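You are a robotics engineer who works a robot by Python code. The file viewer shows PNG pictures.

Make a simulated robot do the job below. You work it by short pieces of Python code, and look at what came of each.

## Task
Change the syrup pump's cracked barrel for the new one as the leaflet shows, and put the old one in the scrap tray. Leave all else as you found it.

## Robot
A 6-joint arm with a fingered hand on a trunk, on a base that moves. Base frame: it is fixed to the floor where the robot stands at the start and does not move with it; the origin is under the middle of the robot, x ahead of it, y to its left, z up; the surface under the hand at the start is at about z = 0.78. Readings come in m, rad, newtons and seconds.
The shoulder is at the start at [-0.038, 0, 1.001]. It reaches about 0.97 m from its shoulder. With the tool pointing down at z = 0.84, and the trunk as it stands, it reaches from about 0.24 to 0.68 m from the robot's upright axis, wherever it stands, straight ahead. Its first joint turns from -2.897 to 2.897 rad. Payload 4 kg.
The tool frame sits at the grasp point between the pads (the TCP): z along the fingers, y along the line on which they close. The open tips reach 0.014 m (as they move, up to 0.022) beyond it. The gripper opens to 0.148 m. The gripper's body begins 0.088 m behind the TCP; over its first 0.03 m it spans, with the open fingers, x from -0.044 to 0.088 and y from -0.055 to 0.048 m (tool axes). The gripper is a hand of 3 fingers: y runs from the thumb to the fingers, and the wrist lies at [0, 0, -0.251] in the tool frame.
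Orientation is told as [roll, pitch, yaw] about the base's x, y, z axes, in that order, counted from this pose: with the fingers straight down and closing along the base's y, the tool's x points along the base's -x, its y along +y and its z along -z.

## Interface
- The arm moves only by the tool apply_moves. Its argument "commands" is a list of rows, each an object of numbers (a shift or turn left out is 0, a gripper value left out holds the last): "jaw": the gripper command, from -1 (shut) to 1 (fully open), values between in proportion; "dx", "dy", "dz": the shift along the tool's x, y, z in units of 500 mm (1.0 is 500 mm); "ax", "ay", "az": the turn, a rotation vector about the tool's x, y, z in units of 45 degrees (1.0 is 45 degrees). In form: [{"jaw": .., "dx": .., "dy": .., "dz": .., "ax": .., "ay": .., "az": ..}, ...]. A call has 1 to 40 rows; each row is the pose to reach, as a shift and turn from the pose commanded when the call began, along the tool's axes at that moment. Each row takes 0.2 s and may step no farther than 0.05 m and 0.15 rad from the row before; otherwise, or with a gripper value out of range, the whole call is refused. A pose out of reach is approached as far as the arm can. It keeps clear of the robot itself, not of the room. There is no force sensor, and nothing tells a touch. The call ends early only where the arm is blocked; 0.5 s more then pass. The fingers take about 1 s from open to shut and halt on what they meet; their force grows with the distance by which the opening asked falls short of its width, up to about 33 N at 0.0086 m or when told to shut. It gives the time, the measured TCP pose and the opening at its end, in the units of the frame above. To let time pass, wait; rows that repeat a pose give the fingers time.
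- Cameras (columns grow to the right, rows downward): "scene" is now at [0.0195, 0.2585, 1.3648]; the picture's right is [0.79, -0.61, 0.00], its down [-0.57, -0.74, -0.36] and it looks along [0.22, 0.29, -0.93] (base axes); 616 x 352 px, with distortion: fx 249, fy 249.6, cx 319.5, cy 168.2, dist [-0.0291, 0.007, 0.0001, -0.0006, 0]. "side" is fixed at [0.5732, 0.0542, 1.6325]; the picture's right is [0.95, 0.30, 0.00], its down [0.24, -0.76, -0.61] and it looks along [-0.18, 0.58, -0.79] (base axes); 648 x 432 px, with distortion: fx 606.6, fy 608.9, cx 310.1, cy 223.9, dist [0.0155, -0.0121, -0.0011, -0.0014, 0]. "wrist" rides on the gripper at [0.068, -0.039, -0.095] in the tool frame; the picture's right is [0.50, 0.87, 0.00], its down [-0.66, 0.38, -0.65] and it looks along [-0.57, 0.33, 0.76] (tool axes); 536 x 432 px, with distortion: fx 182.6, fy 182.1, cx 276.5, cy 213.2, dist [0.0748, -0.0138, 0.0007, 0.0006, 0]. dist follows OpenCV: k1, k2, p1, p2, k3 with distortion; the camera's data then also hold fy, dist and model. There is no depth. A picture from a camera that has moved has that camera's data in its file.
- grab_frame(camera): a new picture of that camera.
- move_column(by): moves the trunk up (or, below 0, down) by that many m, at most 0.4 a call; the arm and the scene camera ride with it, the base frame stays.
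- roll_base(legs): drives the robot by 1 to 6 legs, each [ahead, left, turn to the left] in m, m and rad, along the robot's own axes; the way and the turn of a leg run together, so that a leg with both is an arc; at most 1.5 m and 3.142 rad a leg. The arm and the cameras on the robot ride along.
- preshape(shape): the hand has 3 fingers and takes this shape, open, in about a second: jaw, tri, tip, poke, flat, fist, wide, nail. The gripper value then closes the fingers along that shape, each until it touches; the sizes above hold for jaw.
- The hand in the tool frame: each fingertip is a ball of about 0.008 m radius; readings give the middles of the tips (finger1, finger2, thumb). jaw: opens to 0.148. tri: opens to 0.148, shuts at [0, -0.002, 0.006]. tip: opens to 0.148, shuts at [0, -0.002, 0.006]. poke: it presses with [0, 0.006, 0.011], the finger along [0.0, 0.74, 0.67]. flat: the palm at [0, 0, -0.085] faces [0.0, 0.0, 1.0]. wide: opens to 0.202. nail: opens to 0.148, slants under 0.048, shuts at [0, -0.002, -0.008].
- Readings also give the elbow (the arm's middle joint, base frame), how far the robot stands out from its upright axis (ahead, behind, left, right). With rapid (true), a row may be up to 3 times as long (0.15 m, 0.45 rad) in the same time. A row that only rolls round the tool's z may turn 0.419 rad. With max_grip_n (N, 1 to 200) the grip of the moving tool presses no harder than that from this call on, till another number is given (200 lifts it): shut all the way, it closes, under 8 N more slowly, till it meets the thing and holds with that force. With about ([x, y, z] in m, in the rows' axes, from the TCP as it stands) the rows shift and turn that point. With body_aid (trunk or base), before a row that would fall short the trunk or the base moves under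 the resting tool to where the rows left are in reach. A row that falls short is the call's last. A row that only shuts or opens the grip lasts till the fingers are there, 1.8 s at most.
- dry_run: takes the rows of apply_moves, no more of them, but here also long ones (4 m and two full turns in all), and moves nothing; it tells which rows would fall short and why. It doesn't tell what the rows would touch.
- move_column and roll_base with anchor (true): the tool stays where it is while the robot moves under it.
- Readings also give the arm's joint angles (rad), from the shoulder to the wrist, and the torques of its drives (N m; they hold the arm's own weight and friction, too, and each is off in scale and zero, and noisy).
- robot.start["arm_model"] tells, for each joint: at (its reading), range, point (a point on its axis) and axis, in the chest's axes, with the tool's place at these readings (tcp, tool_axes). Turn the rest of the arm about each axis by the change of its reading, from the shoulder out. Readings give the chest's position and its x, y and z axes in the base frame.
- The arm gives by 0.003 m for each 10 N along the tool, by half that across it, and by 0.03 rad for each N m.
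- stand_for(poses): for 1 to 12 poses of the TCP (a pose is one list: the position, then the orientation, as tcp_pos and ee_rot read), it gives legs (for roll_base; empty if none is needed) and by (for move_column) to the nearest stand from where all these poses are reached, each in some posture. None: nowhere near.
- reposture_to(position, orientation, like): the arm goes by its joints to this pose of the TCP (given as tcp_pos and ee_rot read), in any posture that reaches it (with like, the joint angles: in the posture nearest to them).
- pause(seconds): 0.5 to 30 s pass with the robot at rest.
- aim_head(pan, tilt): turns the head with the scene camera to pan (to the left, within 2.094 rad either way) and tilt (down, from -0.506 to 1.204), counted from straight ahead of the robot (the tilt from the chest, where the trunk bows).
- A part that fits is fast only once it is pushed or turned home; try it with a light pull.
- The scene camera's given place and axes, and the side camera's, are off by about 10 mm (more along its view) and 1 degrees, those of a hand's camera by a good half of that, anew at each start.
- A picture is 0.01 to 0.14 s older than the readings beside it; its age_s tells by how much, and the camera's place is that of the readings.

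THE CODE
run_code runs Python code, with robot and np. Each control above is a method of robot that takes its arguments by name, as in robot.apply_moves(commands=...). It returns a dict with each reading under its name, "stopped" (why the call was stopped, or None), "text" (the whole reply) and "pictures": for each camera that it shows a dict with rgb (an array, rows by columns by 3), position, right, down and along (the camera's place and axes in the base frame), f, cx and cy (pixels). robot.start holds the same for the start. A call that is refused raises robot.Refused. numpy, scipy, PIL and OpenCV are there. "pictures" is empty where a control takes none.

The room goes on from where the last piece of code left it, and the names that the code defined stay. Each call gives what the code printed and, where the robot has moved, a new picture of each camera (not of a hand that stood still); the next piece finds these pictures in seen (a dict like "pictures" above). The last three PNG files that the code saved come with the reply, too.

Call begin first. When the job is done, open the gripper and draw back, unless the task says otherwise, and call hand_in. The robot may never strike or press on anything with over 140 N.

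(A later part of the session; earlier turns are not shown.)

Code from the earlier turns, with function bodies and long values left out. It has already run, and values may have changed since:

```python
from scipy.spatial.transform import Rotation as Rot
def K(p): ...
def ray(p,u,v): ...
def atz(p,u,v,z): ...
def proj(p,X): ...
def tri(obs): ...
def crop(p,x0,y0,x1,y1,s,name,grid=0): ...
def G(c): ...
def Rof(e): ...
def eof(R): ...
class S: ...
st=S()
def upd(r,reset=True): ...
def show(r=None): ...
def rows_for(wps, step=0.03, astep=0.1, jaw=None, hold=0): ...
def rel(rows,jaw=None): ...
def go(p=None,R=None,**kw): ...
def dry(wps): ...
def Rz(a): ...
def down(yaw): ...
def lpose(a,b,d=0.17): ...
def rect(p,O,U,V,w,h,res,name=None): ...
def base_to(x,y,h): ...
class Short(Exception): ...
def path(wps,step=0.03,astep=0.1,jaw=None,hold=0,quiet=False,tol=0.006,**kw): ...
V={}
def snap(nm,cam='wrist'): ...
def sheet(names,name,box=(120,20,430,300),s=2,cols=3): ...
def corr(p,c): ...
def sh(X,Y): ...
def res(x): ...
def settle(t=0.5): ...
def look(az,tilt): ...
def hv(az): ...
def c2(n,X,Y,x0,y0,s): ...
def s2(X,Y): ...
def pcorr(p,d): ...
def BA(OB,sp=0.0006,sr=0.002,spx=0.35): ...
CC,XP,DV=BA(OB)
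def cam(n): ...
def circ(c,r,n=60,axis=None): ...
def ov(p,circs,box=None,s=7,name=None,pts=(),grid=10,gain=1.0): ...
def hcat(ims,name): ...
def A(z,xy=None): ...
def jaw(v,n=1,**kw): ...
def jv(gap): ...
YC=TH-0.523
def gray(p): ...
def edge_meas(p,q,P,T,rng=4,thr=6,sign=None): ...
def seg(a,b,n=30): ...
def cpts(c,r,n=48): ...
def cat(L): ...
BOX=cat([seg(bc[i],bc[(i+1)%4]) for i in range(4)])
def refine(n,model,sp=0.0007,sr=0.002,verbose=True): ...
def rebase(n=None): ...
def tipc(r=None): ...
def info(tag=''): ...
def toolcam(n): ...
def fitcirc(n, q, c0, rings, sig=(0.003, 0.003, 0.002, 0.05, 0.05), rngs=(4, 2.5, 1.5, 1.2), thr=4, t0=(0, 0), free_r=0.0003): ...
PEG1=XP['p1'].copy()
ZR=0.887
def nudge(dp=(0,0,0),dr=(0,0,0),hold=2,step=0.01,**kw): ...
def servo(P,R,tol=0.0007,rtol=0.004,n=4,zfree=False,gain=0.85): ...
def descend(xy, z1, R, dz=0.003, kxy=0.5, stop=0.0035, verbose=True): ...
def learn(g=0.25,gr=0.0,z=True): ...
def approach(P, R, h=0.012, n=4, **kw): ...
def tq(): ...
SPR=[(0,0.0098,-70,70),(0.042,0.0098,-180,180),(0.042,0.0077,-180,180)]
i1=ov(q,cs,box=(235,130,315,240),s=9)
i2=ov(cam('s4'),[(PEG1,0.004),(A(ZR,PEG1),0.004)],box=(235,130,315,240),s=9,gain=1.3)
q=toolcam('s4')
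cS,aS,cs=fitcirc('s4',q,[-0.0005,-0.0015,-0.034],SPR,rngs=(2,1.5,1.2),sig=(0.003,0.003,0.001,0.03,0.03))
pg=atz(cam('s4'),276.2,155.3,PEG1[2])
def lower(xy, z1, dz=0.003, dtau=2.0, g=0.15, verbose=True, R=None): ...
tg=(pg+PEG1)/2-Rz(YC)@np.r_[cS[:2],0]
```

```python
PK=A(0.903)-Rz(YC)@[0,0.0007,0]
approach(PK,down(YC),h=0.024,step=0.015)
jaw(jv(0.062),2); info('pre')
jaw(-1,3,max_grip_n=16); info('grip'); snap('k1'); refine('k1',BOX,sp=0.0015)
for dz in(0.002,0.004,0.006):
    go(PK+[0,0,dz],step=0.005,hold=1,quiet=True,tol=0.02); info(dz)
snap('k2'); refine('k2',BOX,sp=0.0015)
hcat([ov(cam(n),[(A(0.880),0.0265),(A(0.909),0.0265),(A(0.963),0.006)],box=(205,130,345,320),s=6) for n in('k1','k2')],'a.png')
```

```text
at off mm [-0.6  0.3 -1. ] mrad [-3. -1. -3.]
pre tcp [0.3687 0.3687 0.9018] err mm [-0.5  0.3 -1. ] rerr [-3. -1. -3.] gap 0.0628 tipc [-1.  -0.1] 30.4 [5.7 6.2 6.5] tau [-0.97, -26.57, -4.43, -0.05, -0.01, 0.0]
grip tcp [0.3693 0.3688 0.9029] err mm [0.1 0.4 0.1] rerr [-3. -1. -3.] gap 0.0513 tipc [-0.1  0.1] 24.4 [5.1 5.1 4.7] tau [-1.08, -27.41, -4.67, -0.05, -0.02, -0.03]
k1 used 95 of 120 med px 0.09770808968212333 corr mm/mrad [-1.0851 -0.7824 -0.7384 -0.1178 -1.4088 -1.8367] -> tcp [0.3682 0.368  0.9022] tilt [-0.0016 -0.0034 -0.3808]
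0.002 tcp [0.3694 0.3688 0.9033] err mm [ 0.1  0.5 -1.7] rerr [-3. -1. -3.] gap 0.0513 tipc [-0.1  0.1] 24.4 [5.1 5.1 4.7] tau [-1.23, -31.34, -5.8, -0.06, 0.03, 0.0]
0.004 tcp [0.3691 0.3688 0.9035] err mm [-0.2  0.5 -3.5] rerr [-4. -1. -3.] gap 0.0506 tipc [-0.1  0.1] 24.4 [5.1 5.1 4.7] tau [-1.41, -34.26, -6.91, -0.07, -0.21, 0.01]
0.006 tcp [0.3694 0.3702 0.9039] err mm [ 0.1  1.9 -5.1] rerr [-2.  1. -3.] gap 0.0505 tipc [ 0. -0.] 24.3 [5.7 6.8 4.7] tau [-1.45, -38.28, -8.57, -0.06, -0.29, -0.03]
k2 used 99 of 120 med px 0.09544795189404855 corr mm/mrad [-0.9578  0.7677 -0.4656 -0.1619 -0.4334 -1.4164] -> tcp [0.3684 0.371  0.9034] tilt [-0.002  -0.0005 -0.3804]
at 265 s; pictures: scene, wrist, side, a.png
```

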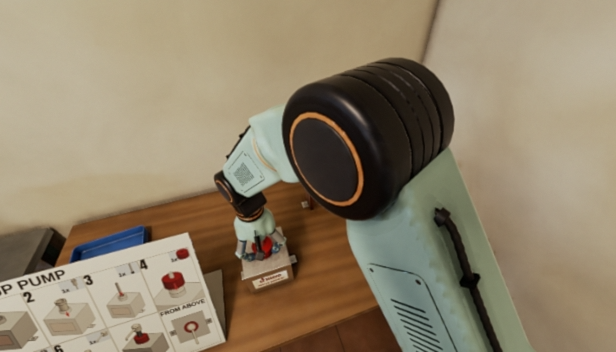

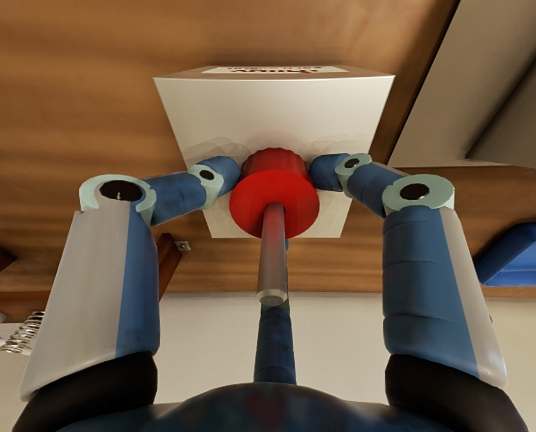

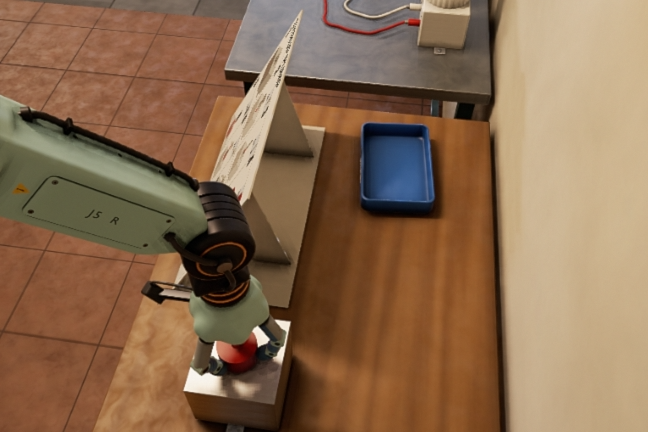

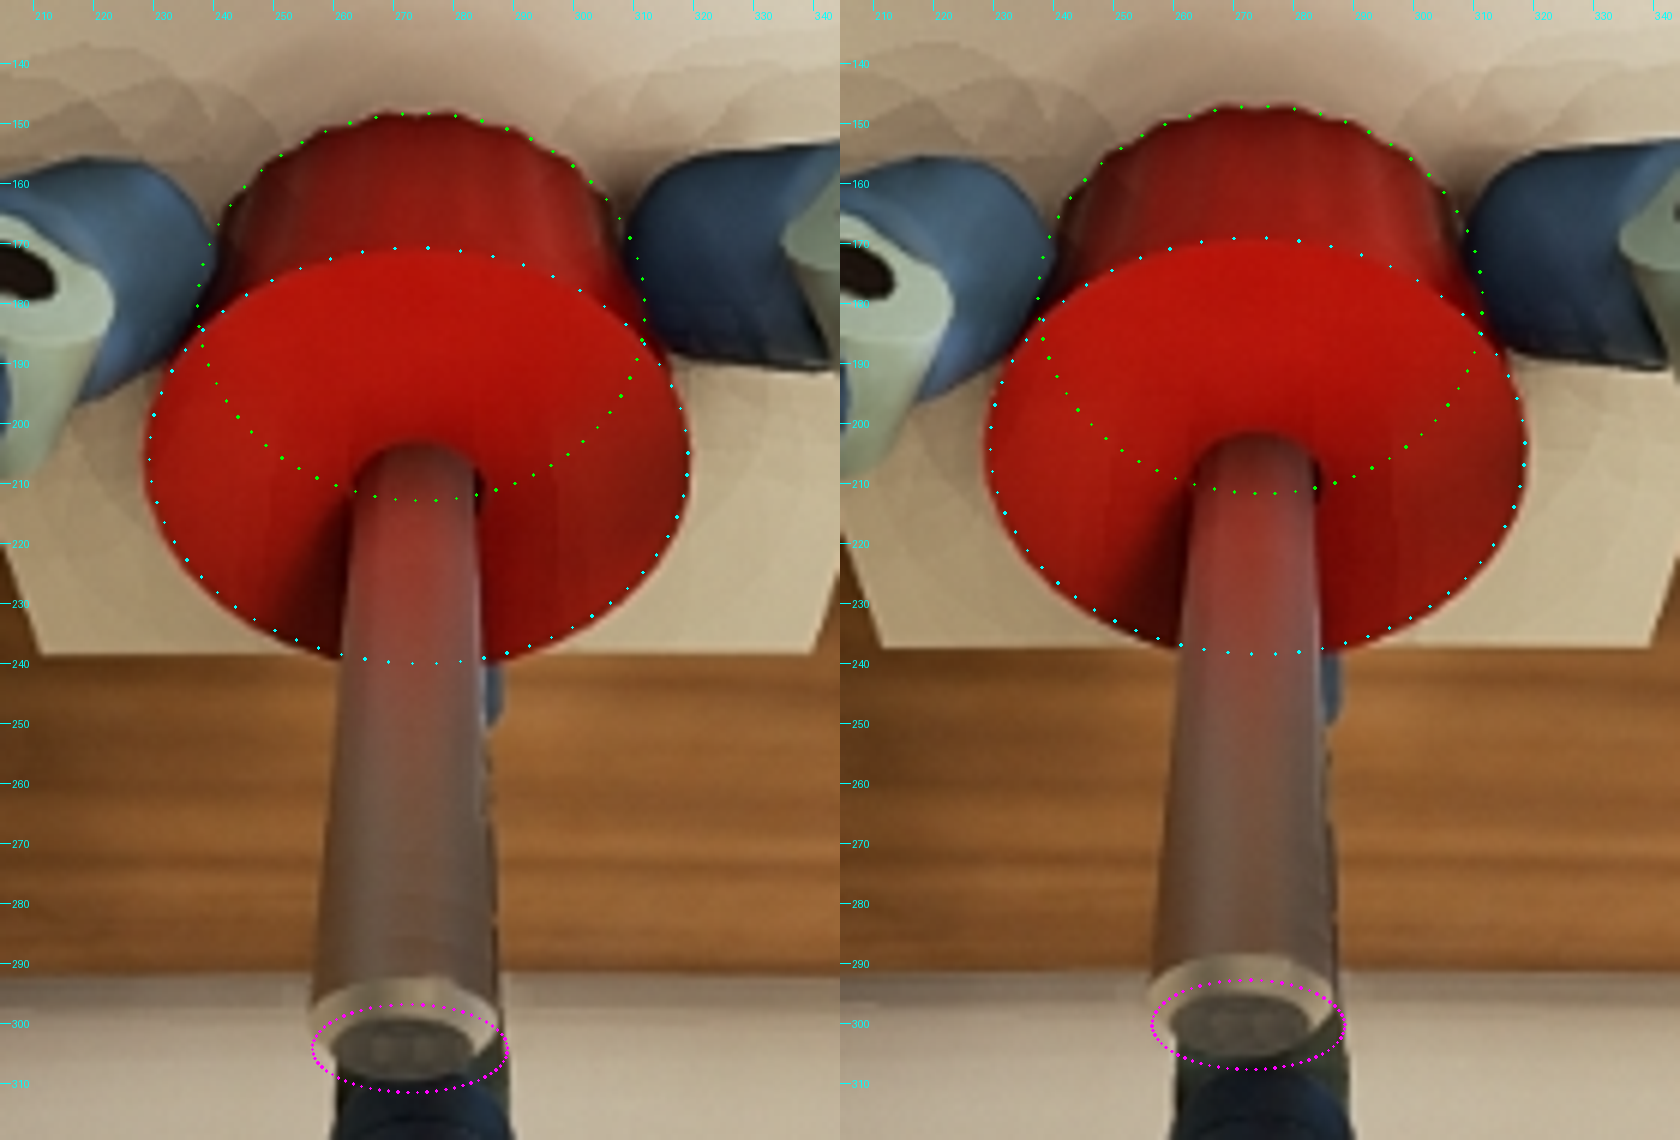

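```python
go(PK,hold=1,quiet=True); info('relax')
jaw(-1,3,max_grip_n=30); info('grip')
KS=[]
for a in(0.05,0.1,0.2,0.3,0.45):
    go(A(0.903)-Rz(YC+a)@[0,0.0005,0],down(YC+a),hold=1,quiet=True,tol=0.02); info(a); snap(f'k3_{a}'); KS.append(f'k3_{a}')
sheet(['k2']+KS,'a.png',box=(210,135,340,250),s=5)
```

```text
relax tcp [0.3692 0.3691 0.9022] err mm [-0.1  0.8 -0.8] rerr [-1. -4. -3.] gap 0.0505 tipc [0.4 0.2] 24.5 [5.2 6.8 4.7] tau [-1.89, -27.54, -5.02, 0.14, -0.26, 0.01]
grip tcp [0.3691 0.3688 0.9019] err mm [-0.2  0.5 -1.1] rerr [-3. -1. -3.] gap 0.0501 tipc [-0.4 -0.4] 23.9 [4.7 4.8 4.7] tau [-1.05, -27.9, -5.3, 0.14, 0.12, -0.07]
0.05 tcp [0.369  0.3689 0.9019] err mm [-0.4  0.4 -1.1] rerr [-2. -2. -2.] gap 0.0501 tipc [ 0.5 -0.9] 23.4 [4.7 5.1 4.7] tau [-1.14, -28.76, -5.14, -0.21, -0.09, -0.11]
0.1 tcp [0.3691 0.3689 0.9019] err mm [-0.4  0.4 -1.1] rerr [-3. -0. -2.] gap 0.0501 tipc [ 0.5 -0.9] 23.4 [4.7 5.1 4.7] tau [-1.13, -29.01, -5.11, -0.17, -0.12, -0.13]
0.2 tcp [0.3694 0.3689 0.9019] err mm [-0.1  0.4 -1.1] rerr [-3. -0.  3.] gap 0.0501 tipc [ 0.1 -0.4] 23.9 [5.4 5.2 4.7] tau [-0.4, -28.58, -6.1, -0.35, -0.26, -0.07]
0.3 tcp [0.3693 0.3689 0.902 ] err mm [-0.3  0.4 -1. ] rerr [-2. -1. -2.] gap 0.0501 tipc [ 0.1 -0.4] 23.9 [5.4 5.2 4.7] tau [-1.07, -29.06, -5.49, -0.23, -0.15, -0.05]
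0.45 tcp [0.3693 0.369  0.902 ] err mm [-0.3  0.5 -1. ] rerr [-2. -1.  6.] gap 0.0501 tipc [ 0.1 -0.4] 23.9 [4.8 5.2 4.7] tau [-1.12, -29.07, -5.45, -0.15, -0.13, -0.06]
at 269 s; pictures: scene, wrist, side, a.png
```

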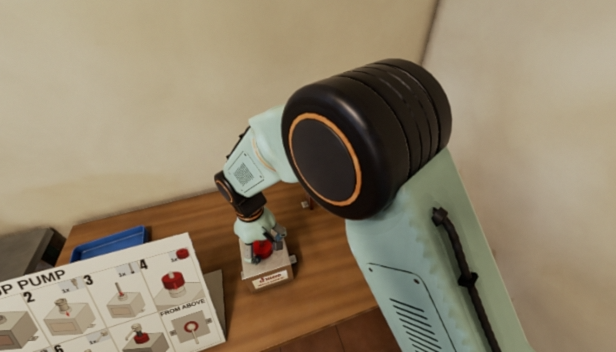

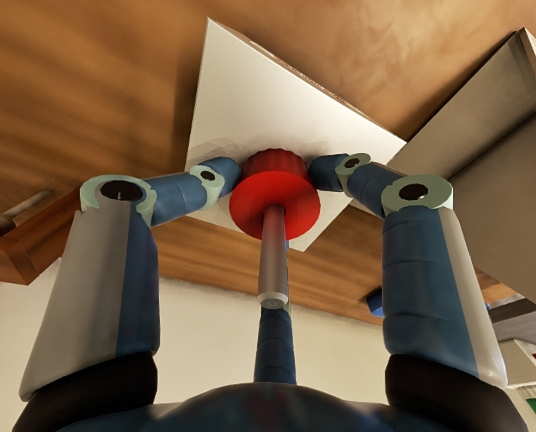

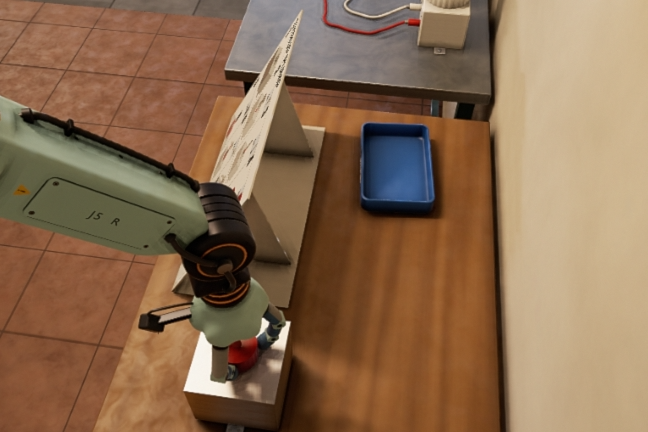

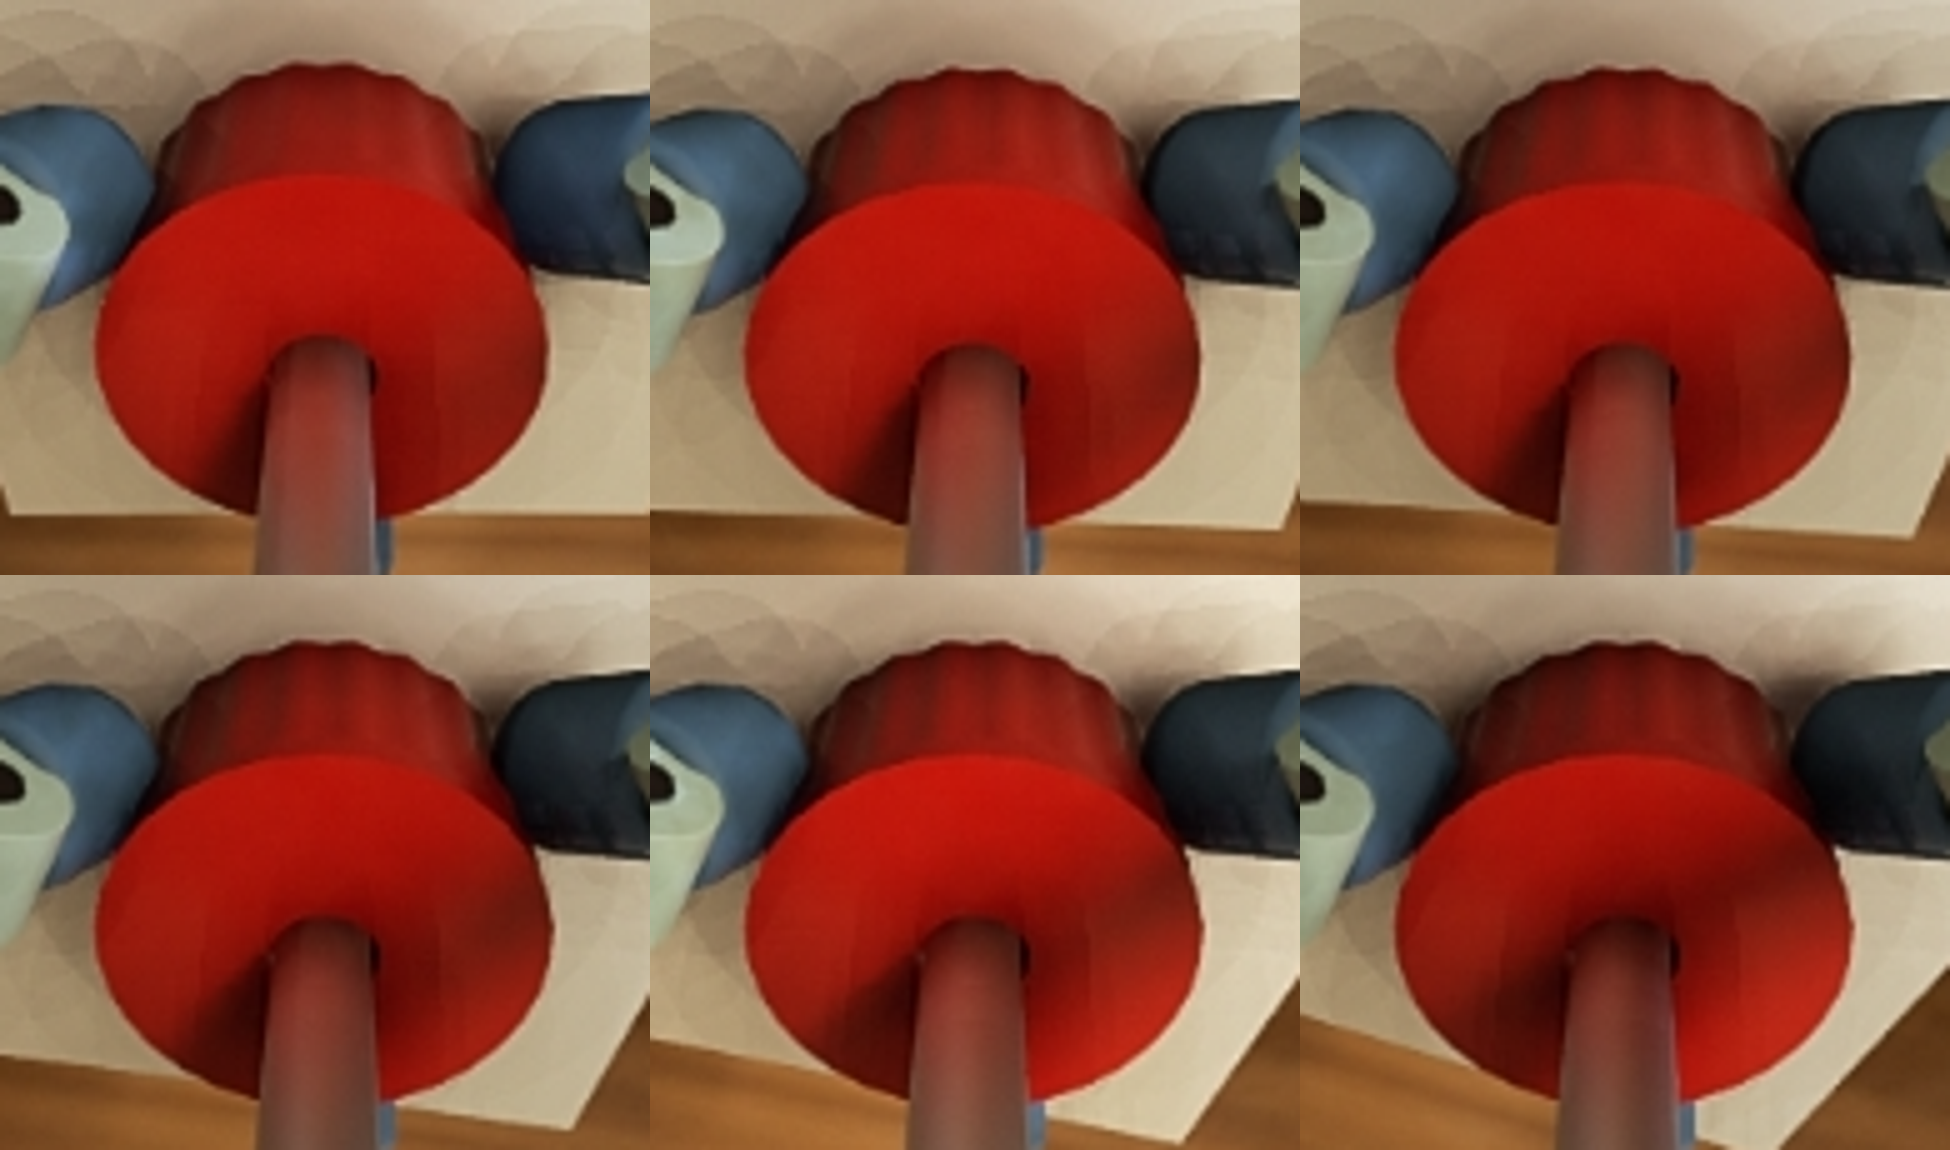

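```python
zc=0.903
for a in(0.7,0.95,1.2,1.45,1.7,1.95,2.2):
    go(A(zc),down(YC+a),hold=1,quiet=True,tol=0.02); info(a); snap(f'k4_{a}')
    if abs(tq()[6])>0.35: print('torque'); break
    if tq()[1]>-26.5: zc+=0.001
sheet([f'k4_{x}' for x in(0.7,1.45,a)],'a.png',box=(210,135,340,250),s=5)
```

```text
0.7 tcp [0.3692 0.3691 0.9021] err mm [-0.4  0.1 -0.9] rerr [-1.  1.  0.] gap 0.0501 tipc [ 0.1 -0.4] 23.9 [4.8 5.2 4.7] tau [-1.19, -28.96, -5.41, -0.11, -0.13, -0.06]
0.95 tcp [0.3692 0.3692 0.9021] err mm [-0.4  0.2 -0.9] rerr [-1.  2. -0.] gap 0.0501 tipc [ 0.1 -0.4] 23.9 [4.8 5.2 4.7] tau [-1.15, -27.4, -4.81, -0.15, -0.01, -0.03]
1.2 tcp [0.3691 0.369  0.9022] err mm [-0.5  0.  -0.8] rerr [-1. -1.  1.] gap 0.0501 tipc [0.1 0.8] 23.2 [4.8 5.2 5. ] tau [0.22, -26.98, -3.84, -0.39, 0.26, -0.06]
1.45 tcp [0.369  0.3689 0.9023] err mm [-0.6 -0.1 -0.7] rerr [ 0. -4. -3.] gap 0.0501 tipc [0.1 0.8] 23.2 [4.8 5.2 5. ] tau [0.29, -27.18, -3.92, -0.55, 0.22, -0.07]
1.7 tcp [0.369  0.3691 0.9024] err mm [-0.6  0.1 -0.6] rerr [-0.  0.  2.] gap 0.0502 tipc [0.1 0.8] 23.2 [4.8 5.2 5. ] tau [-0.84, -26.45, -4.77, -0.28, -0.13, -0.02]
1.95 tcp [0.3689 0.3692 0.9027] err mm [-0.7  0.2 -1.3] rerr [-1.  2. -1.] gap 0.0502 tipc [0.1 0.8] 23.2 [4.8 5.2 5. ] tau [-0.94, -28.67, -5.23, -0.23, -0.22, -0.07]
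2.2 tcp [0.3696 0.3698 0.9032] err mm [ 0.   0.8 -0.8] rerr [-2.  0.  3.] gap 0.0502 tipc [0.1 0.8] 23.2 [4.8 5.2 5. ] tau [-1.2, -29.25, -5.29, -0.1, -0.2, -0.06]
at 275 s; pictures: scene, wrist, side, a.png
```

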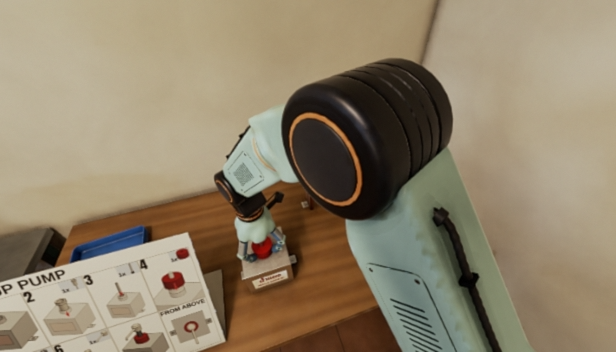

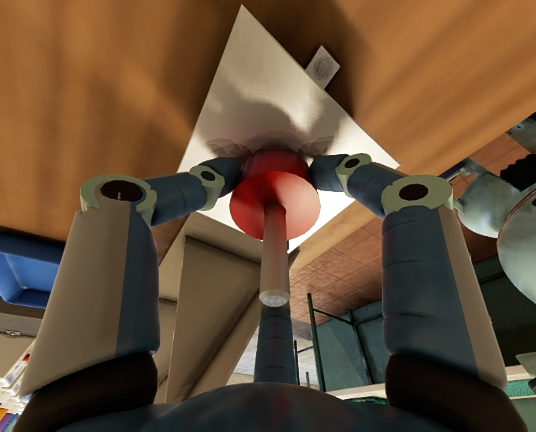

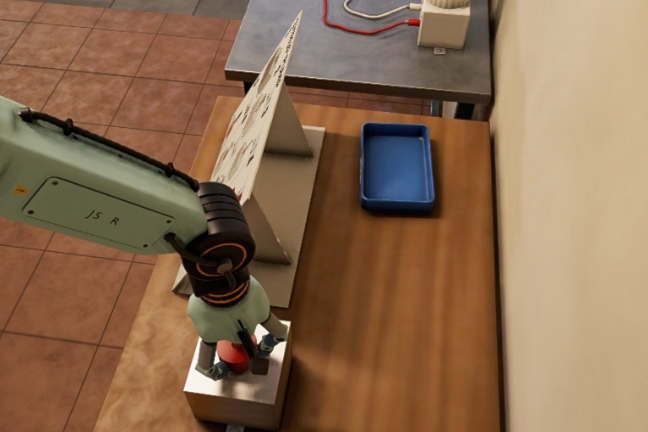

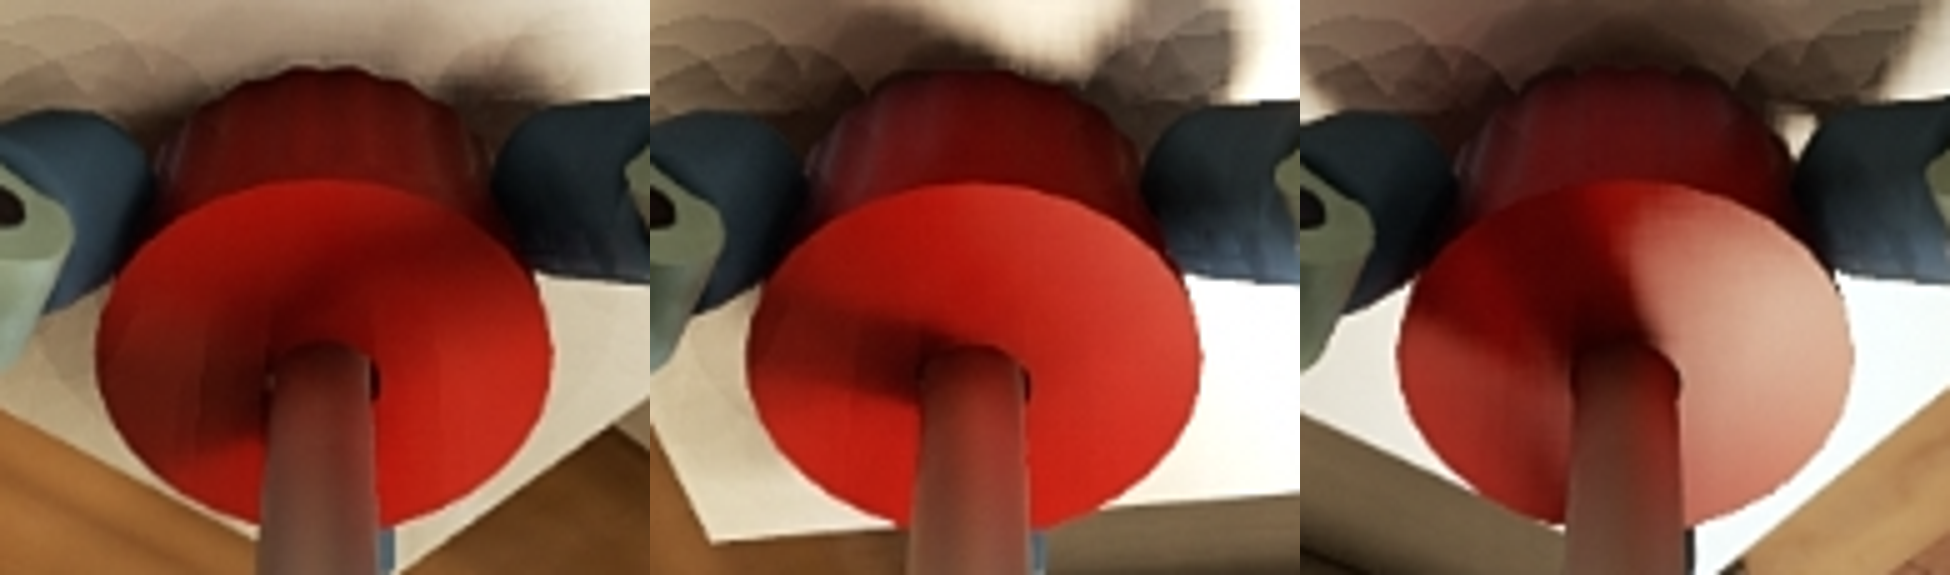

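```python
TURN=2.2
go(A(0.9025),hold=1,quiet=True,tol=0.02)
jaw(jv(0.06),1); jaw(jv(0.07),2); info('open')
y0=-1.3
go(A(0.904),down(y0),astep=0.14,hold=1,quiet=True); learn(0.3,0.3); info('back')
jaw(jv(0.06),2); jaw(-1,3,max_grip_n=20); info('grip'); z0=st.p[2]; t0=tq()
zc=st.cp[2]+0.001
for k in range(1,11):
    a=0.31*k; zc+=0.00015
    go(A(zc),down(y0+a),hold=1,quiet=True,tol=0.02,astep=0.11); info(f'{TURN+a:.2f}')
    if abs(tq()[6])>0.35: print('torque'); break
TURN+=a
snap('k5'); crop(V['k5'],200,120,350,320,5,'a.png')
```

```text
open tcp [0.3691 0.3693 0.9016] err mm [-0.5  0.3 -0.9] rerr [-3.  1.  3.] gap 0.0702 tipc [0.  0.8] 34.4 [6.5 4.9 4.9] tau [-0.93, -26.65, -4.51, -0.07, -0.06, -0.02]
back tcp [0.3688 0.3684 0.9035] err mm [-0.6 -0.4 -0.4] rerr [ 2. -2. -1.] gap 0.0702 tipc [0.  0.8] 34.4 [6.5 4.9 4.9] tau [-1.36, -25.73, -4.68, -0.08, 0.05, 0.0]
grip tcp [0.369  0.3687 0.9035] err mm [-0.4 -0.1 -0.4] rerr [ 1. -3.  1.] gap 0.0496 tipc [-0.2 -0.2] 24.1 [5.6 5.3 5. ] tau [-1.08, -27.86, -4.99, 0.0, -0.13, 0.02]
2.51 tcp [0.3689 0.3689 0.9039] err mm [-0.7 -0.1 -1.1] rerr [ 2. -2. -2.] gap 0.049 tipc [ 0.4 -0.6] 23.7 [5.6 5.4 5. ] tau [-0.95, -30.17, -6.18, -0.08, -0.02, -0.06]
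2.82 tcp [0.3693 0.3697 0.9031] err mm [-0.3  0.7 -2. ] rerr [2. 2. 1.] gap 0.049 tipc [ 0.4 -0.6] 23.7 [5.6 5.4 5. ] tau [-1.26, -31.26, -6.5, -0.14, -0.22, 0.01]
3.13 tcp [0.3698 0.3696 0.9031] err mm [ 0.2  0.6 -2.2] rerr [ 0.  1. -1.] gap 0.0493 tipc [ 0.1 -0.6] 23.7 [5.8 5.7 5. ] tau [-0.22, -29.33, -6.52, -0.44, -0.5, -0.03]
3.44 tcp [0.3695 0.3696 0.9032] err mm [-0.1  0.6 -2.2] rerr [ 0.  5. -0.] gap 0.0493 tipc [ 0.1 -0.6] 23.7 [5.8 5.7 5. ] tau [-0.05, -29.13, -6.73, -0.49, -0.6, -0.07]
3.75 tcp [0.3694 0.3697 0.9034] err mm [-0.2  0.7 -2.2] rerr [-1.  1.  3.] gap 0.0493 tipc [ 0.2 -0.7] 23.7 [5.8 5.7 5. ] tau [-0.55, -29.39, -7.28, -0.24, -0.84, -0.06]
4.06 tcp [0.3693 0.3695 0.9035] err mm [-0.3  0.5 -2.2] rerr [-2.  6. -3.] gap 0.0493 tipc [-0.1 -0. ] 24.3 [5.8 6.5 5. ] tau [-0.07, -29.46, -6.69, -0.48, -0.62, -0.05]
4.37 tcp [0.3696 0.3677 0.9041] err mm [ 0.  -1.3 -1.8] rerr [-3.  3.  4.] gap 0.0492 tipc [-0.5 -0.2] 24.1 [5.1 6.5 5. ] tau [-0.26, -29.94, -6.6, -0.54, -0.64, 0.01]
4.68 tcp [0.3695 0.3677 0.9042] err mm [-0.1 -1.3 -1.8] rerr [-2.  5.  1.] gap 0.0492 tipc [ 1.1 -0.2] 24.1 [6.1 6.2 5. ] tau [-0.12, -29.61, -6.69, -0.47, -0.63, -0.07]
4.99 tcp [0.3695 0.3677 0.9044] err mm [-0.1 -1.3 -1.8] rerr [0. 0. 3.] gap 0.0492 tipc [ 0.9 -0.1] 24.3 [6.1 5.5 5. ] tau [-0.85, -29.52, -7.06, -0.22, -0.95, -0.04]
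5.30 tcp [0.3695 0.3677 0.9046] err mm [-0.1 -1.3 -1.7] rerr [-4.  5. -1.] gap 0.0492 tipc [ 0.9 -0.1] 24.3 [6.1 5.5 5. ] tau [-2.02, -29.75, -6.75, 0.05, -0.86, -0.03]
at 296 s; pictures: scene, wrist, side, a.png
```

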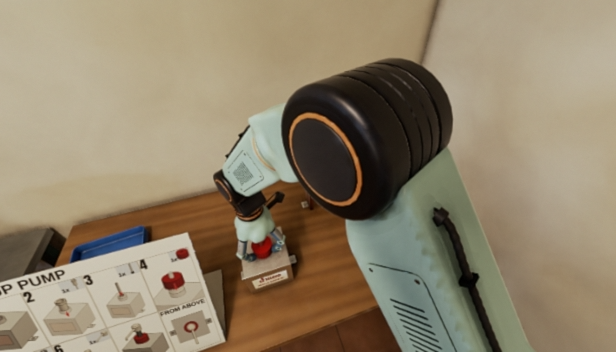

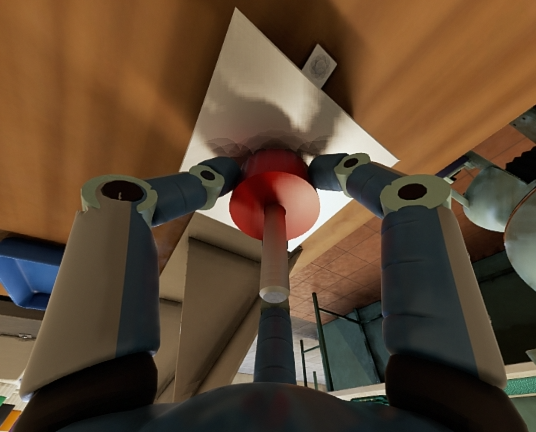

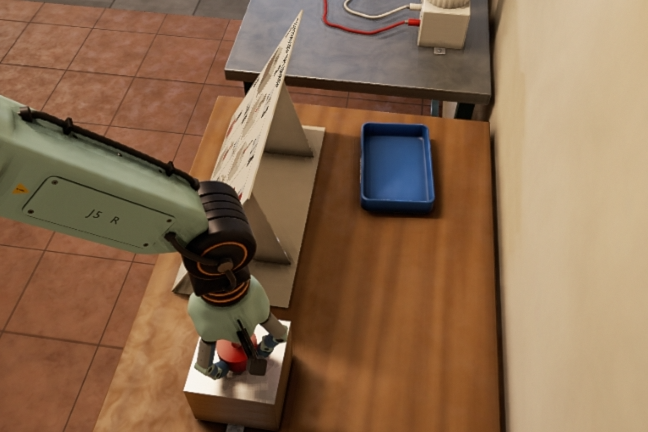

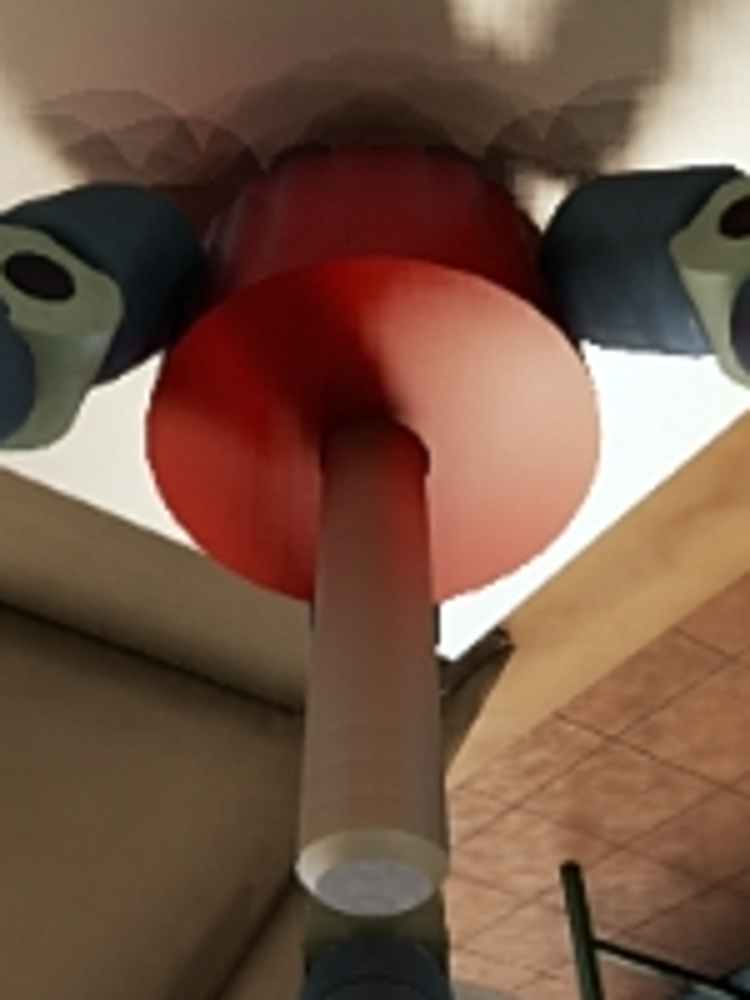

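```python
def unscrew_stroke():
    global TURN
    go(A(st.p[2]),hold=1,quiet=True,tol=0.02)
    jaw(jv(0.06),1); jaw(jv(0.07),2)
    zg=0.9035+TURN*0.003/6.283-0.001
    go(A(zg),down(y0),astep=0.14,hold=1,quiet=True); learn(0.3,0.3); info('back')
    jaw(jv(0.06),2); jaw(-1,3,max_grip_n=20); info('grip'); z0=st.p[2]
    zc=z0+0.002; free=False
    for k in range(1,11):
        a=0.31*k; zc+=0.00015
        go(A(zc),down(y0+a),hold=1,quiet=True,tol=0.02,astep=0.11)
        t=tq(); print(f'{TURN+a:.2f}',st.p,round((st.p[2]-st.cp[2])*1000,1),t[[1,3,6]])
        if abs(t[6])>0.35: print('torque'); break
        if t[1]+t[3]>-32.3 and st.p[2]-z0>0.00015*k+0.0008: print('free?'); free=True; break
    TURN+=a; return free
fr=unscrew_stroke()
snap('k6'); crop(V['k6'],200,120,350,320,5,'a.png')
```

```text
back tcp [0.3697 0.3695 0.9028] err mm [ 0.1  0.4 -1.6] rerr [-0. -1. -1.] gap 0.0701 tipc [ 0.1 -0.1] 34.4 [6.5 7.  5.9] tau [-1.07, -26.22, -4.54, 0.03, 0.0, 0.01]
grip tcp [0.3694 0.3694 0.9034] err mm [-0.2  0.3 -1. ] rerr [-1.  2.  2.] gap 0.0487 tipc [-0.4 -0.7] 23.2 [6.3 5.8 5.8] tau [-0.43, -28.79, -5.31, -0.22, -0.36, -0.02]
5.61 [0.3692 0.3697 0.9038] -1.7 [-30.94  -6.25  -0.06]
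5.92 [0.3691 0.3707 0.9047] -1.0 [-31.04  -6.08  -0.07]
6.23 [0.3688 0.3707 0.9049] -0.9 [-30.74  -6.3   -0.03]
6.54 [0.3687 0.3705 0.905 ] -1.0 [-31.3   -5.29  -0.07]
6.85 [0.3687 0.3705 0.9051] -1.0 [-29.73  -6.51  -0.07]
7.16 [0.3683 0.3691 0.9053] -1.0 [-31.35  -7.14  -0.05]
7.47 [0.3683 0.3689 0.9055] -0.9 [-31.41  -7.22  -0.06]
7.78 [0.3682 0.3687 0.9057] -0.9 [-31.2   -6.94  -0.04]
8.09 [0.3689 0.3675 0.9051] -1.6 [-29.76  -6.66  -0.03]
8.40 [0.3689 0.3673 0.9054] -1.5 [-31.9   -7.05  -0.02]
at 315 s; pictures: scene, wrist, side, a.png
```

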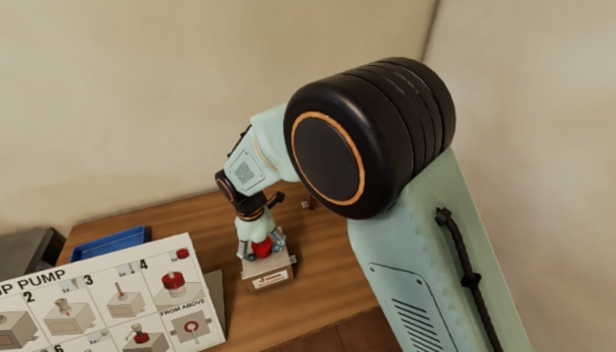

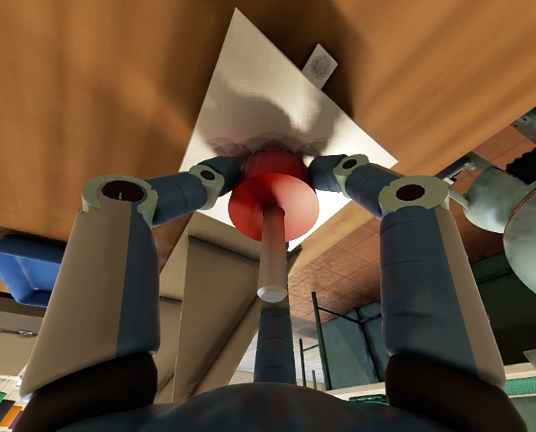

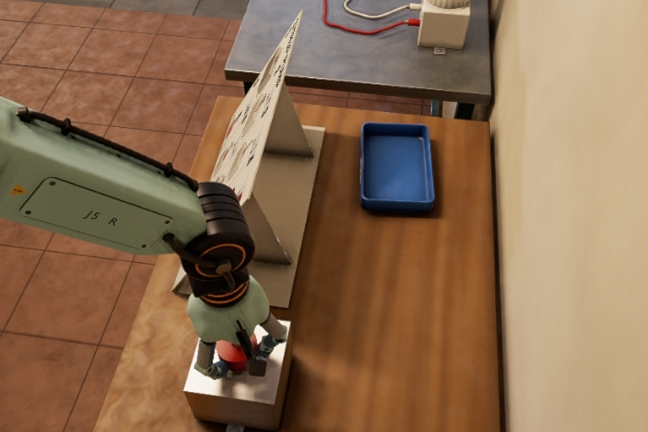

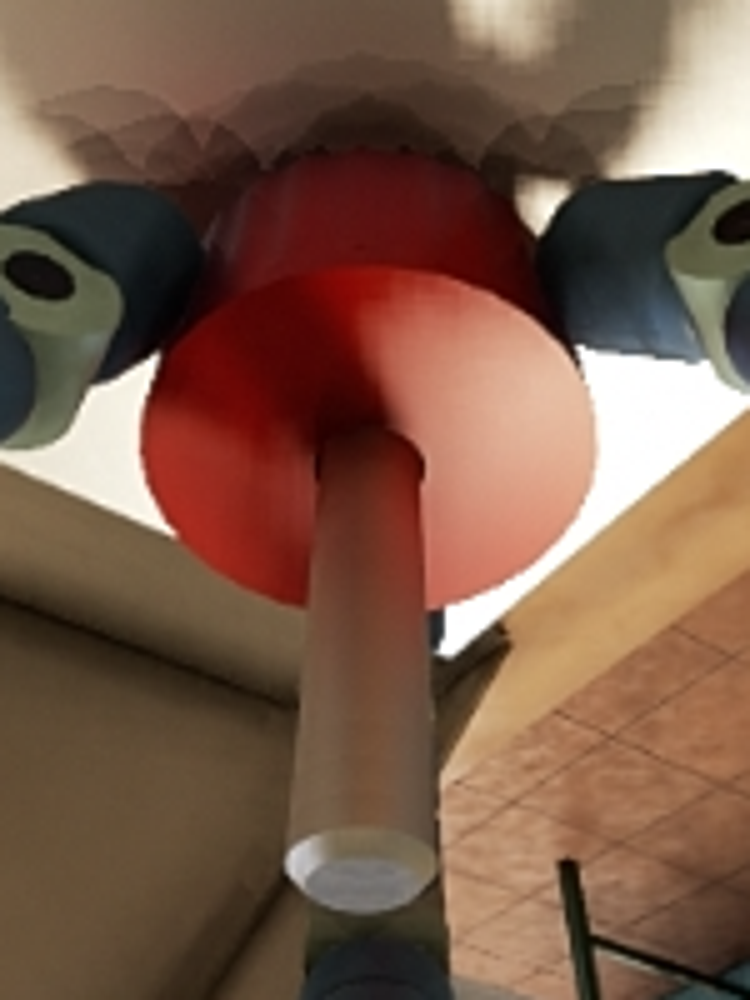

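```python
fr=unscrew_stroke()
snap('k7'); refine('k7',BOX,sp=0.0015)
ov(cam('k7'),[(A(0.880+TURN*0.003/6.283),0.0265),(A(0.909+TURN*0.003/6.283),0.0265),(A(0.961),0.006)],box=(205,130,345,320),s=5,name='a.png');
```

```text
back tcp [0.3716 0.368  0.9047] err mm [ 1.4 -0.7 -1.3] rerr [-0.  1.  2.] gap 0.0694 tipc [-0.1 -0.3] 34.7 [5.1 5.7 5.9] tau [-0.85, -26.31, -4.43, 0.03, 0.02, -0.01]
grip tcp [0.3694 0.3693 0.904 ] err mm [-0.8  0.6 -2. ] rerr [-2.  1.  3.] gap 0.0488 tipc [-0.4 -0.5] 23.4 [6.2 5.  6.3] tau [-0.78, -29.05, -5.24, -0.13, -0.26, -0.02]
8.71 [0.3694 0.3695 0.9042] -2.0 [-28.95  -5.38  -0.05]
9.02 [0.3692 0.3697 0.9044] -1.9 [-28.14  -5.35  -0.03]
9.33 [0.3692 0.3696 0.9045] -2.0 [-28.03  -5.08  -0.03]
9.64 [0.3684 0.37   0.9066] 0.0 [-28.54  -4.03  -0.01]
9.95 [0.3685 0.3701 0.9067] -0.0 [-29.43  -4.98   0.03]
10.26 [0.3684 0.3703 0.9069] 0.0 [-29.29  -5.59  -0.06]
10.57 [0.3682 0.3702 0.9071] 0.1 [-29.44  -5.46  -0.01]
10.88 [0.3684 0.3689 0.9056] -1.6 [-29.42  -5.46  -0.04]
11.19 [0.3683 0.3688 0.9058] -1.5 [-29.49  -5.54  -0.07]
11.50 [0.3682 0.3687 0.9059] -1.6 [-29.44  -5.4   -0.05]
k7 used 86 of 120 med px 0.26562644679380465 corr mm/mrad [-0.3406 -0.1709 -0.1458  0.4346 -0.1545  1.839 ] -> tcp [0.3679 0.3685 0.9058] tilt [0.0027 0.0016 1.8048]
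at 334 s; pictures: scene, wrist, side, a.png
```

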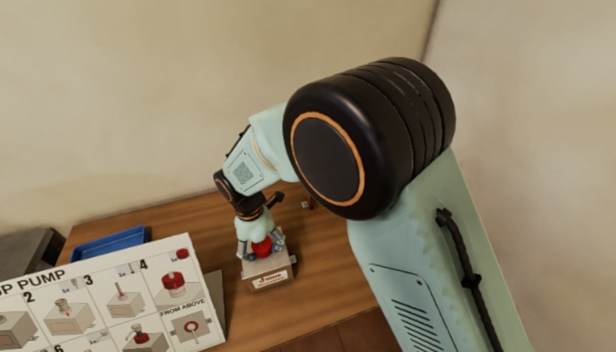

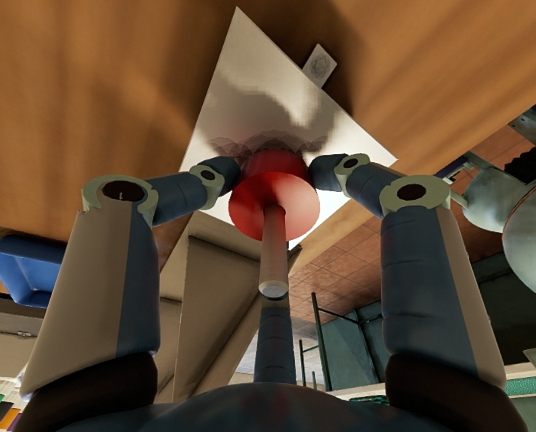

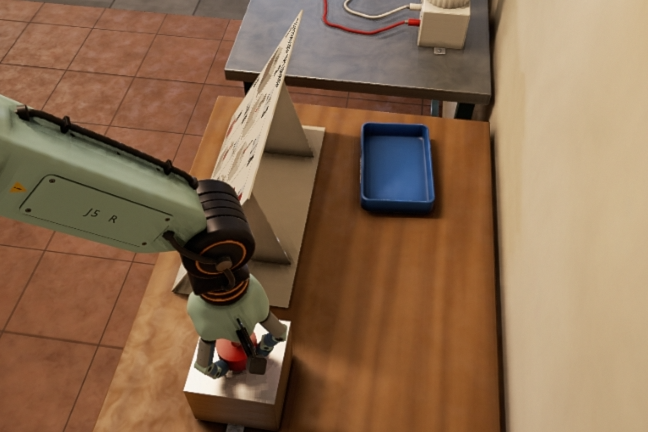

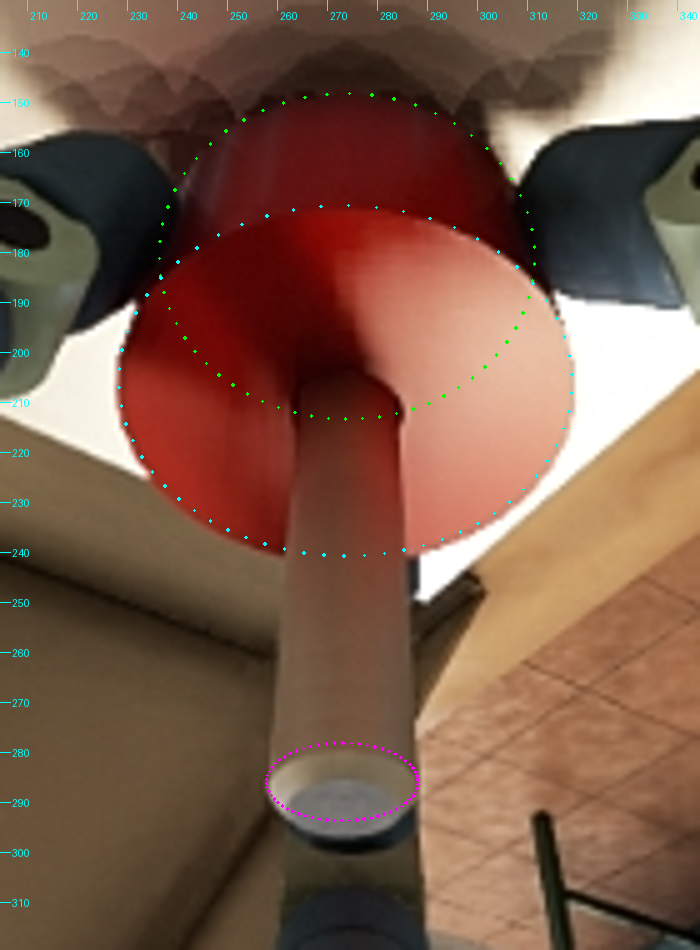

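```python
Ds=[];Rs=[]
for n,p in V.items():
    if 'tp' in p and p['f']<200:
        Ds.append(p['tR'].T@(p['position']-p['tp'])); Rs.append(Rot.from_matrix(p['tR'].T@np.stack([p['right'],p['down'],p['along']],1)))
Ds=np.array(Ds); print(Ds.mean(0),Ds.std(0),len(Ds)); Rm=Rot.concatenate(Rs).mean(); print(np.array([(r*Rm.inv()).as_rotvec() for r in Rs]).std(0))
print(np.round((Ds-Ds.mean(0))*1000,1)[-20:])
for n in ['k1','k2']+KS+[f'k4_{x}' for x in(0.7,0.95,1.2,1.45,1.7,1.95,2.2)]+['k5','k6','k7']:
    refine(n,BOX,sp=0.003,sr=0.003,verbose=False); q=cam(n); p=V[n]
    Rc=np.stack([q['right'],q['down'],q['along']],1)
    q0=corr(p,CC); Rc0=np.stack([q0['right'],q0['down'],q0['along']],1)
    if n=='k1': k=Rc0.T@(p['tp']-q0['position']) 
    print(n,'reading',p['tp'],'campose',q0['position']+Rc0@k,'box',q['position']+Rc@k)
```

```text
[ 0.0669 -0.0388 -0.0947] [0.001  0.0008 0.001 ] 63
[0.0013 0.0012 0.0011]
[[-0.4 -0.2  0.2]
 [-0.1  0.8 -0.1]
 [-2.3  0.5 -0.4]
 [ 0.   1.2  0.9]
 [-0.8 -1.4  1.1]
 [-0.4  1.4  0.1]
 [-0.6  0.4  0.3]
 [-0.3  0.9 -0.2]
 [ 0.6  0.9 -0.9]
 [-0.9  0.8  0.9]
 [ 0.3 -0.4 -0.3]
 [-0.5 -0.6  0.7]
 [-0.   0.6 -0.2]
 [-0.4 -1.3  0.9]
 [-0.  -0.8  0.7]
 [ 0.8 -1.3 -0.4]
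 [ 1.1  0.8  1.1]
 [-0.8  0.1  0.6]
 [-0.6 -0.1  0.5]
 [ 0.7 -1.2 -0.2]]
k1 reading [0.3693 0.3688 0.9029] campose [0.3693 0.3688 0.9029] box [0.3682 0.368  0.9022]
k2 reading [0.3694 0.3702 0.9039] campose [0.3694 0.3674 0.9039] box [0.3684 0.3682 0.9034]
k3_0.05 reading [0.369  0.3689 0.9019] campose [0.3694 0.3685 0.9026] box [0.3682 0.3681 0.9021]
k3_0.1 reading [0.3691 0.3689 0.9019] campose [0.3695 0.3677 0.9026] box [0.3683 0.3679 0.9022]
k3_0.2 reading [0.3694 0.3689 0.9019] campose [0.3697 0.3682 0.903 ] box [0.3688 0.3678 0.9023]
k3_0.3 reading [0.3693 0.3689 0.902 ] campose [0.3685 0.3684 0.9036] box [0.3689 0.3678 0.9023]
k3_0.45 reading [0.3693 0.369  0.902 ] campose [0.3702 0.3684 0.9019] box [0.3691 0.3678 0.9025]
k4_0.7 reading [0.3692 0.3691 0.9021] campose [0.3694 0.3673 0.9032] box [0.3695 0.3678 0.9026]
k4_0.95 reading [0.3692 0.3692 0.9021] campose [0.371  0.3679 0.9023] box [0.3698 0.3677 0.9025]
k4_1.2 reading [0.3691 0.369  0.9022] campose [0.3697 0.3685 0.9033] box [0.3701 0.3673 0.9028]
k4_1.45 reading [0.369  0.3689 0.9023] campose [0.3715 0.3681 0.9024] box [0.3704 0.3675 0.9028]
k4_1.7 reading [0.369  0.3691 0.9024] campose [0.3712 0.3687 0.9026] box [0.3707 0.3679 0.903 ]
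k4_1.95 reading [0.3689 0.3692 0.9027] campose [0.3718 0.3683 0.9038] box [0.3708 0.3681 0.9033]
k4_2.2 reading [0.3696 0.3698 0.9032] campose [0.3705 0.369  0.903 ] box [0.371  0.3686 0.9035]
k5 reading [0.3695 0.3677 0.9046] campose [0.3705 0.3687 0.9048] box [0.371  0.3683 0.9049]
k6 reading [0.3689 0.3673 0.9054] campose [0.3699 0.3679 0.9057] box [0.3708 0.3678 0.9053]
k7 reading [0.3682 0.3687 0.9059] campose [0.3709 0.3687 0.9069] box [0.3706 0.3685 0.9067]
at 334 s; pictures: none, as the robot has not moved
```

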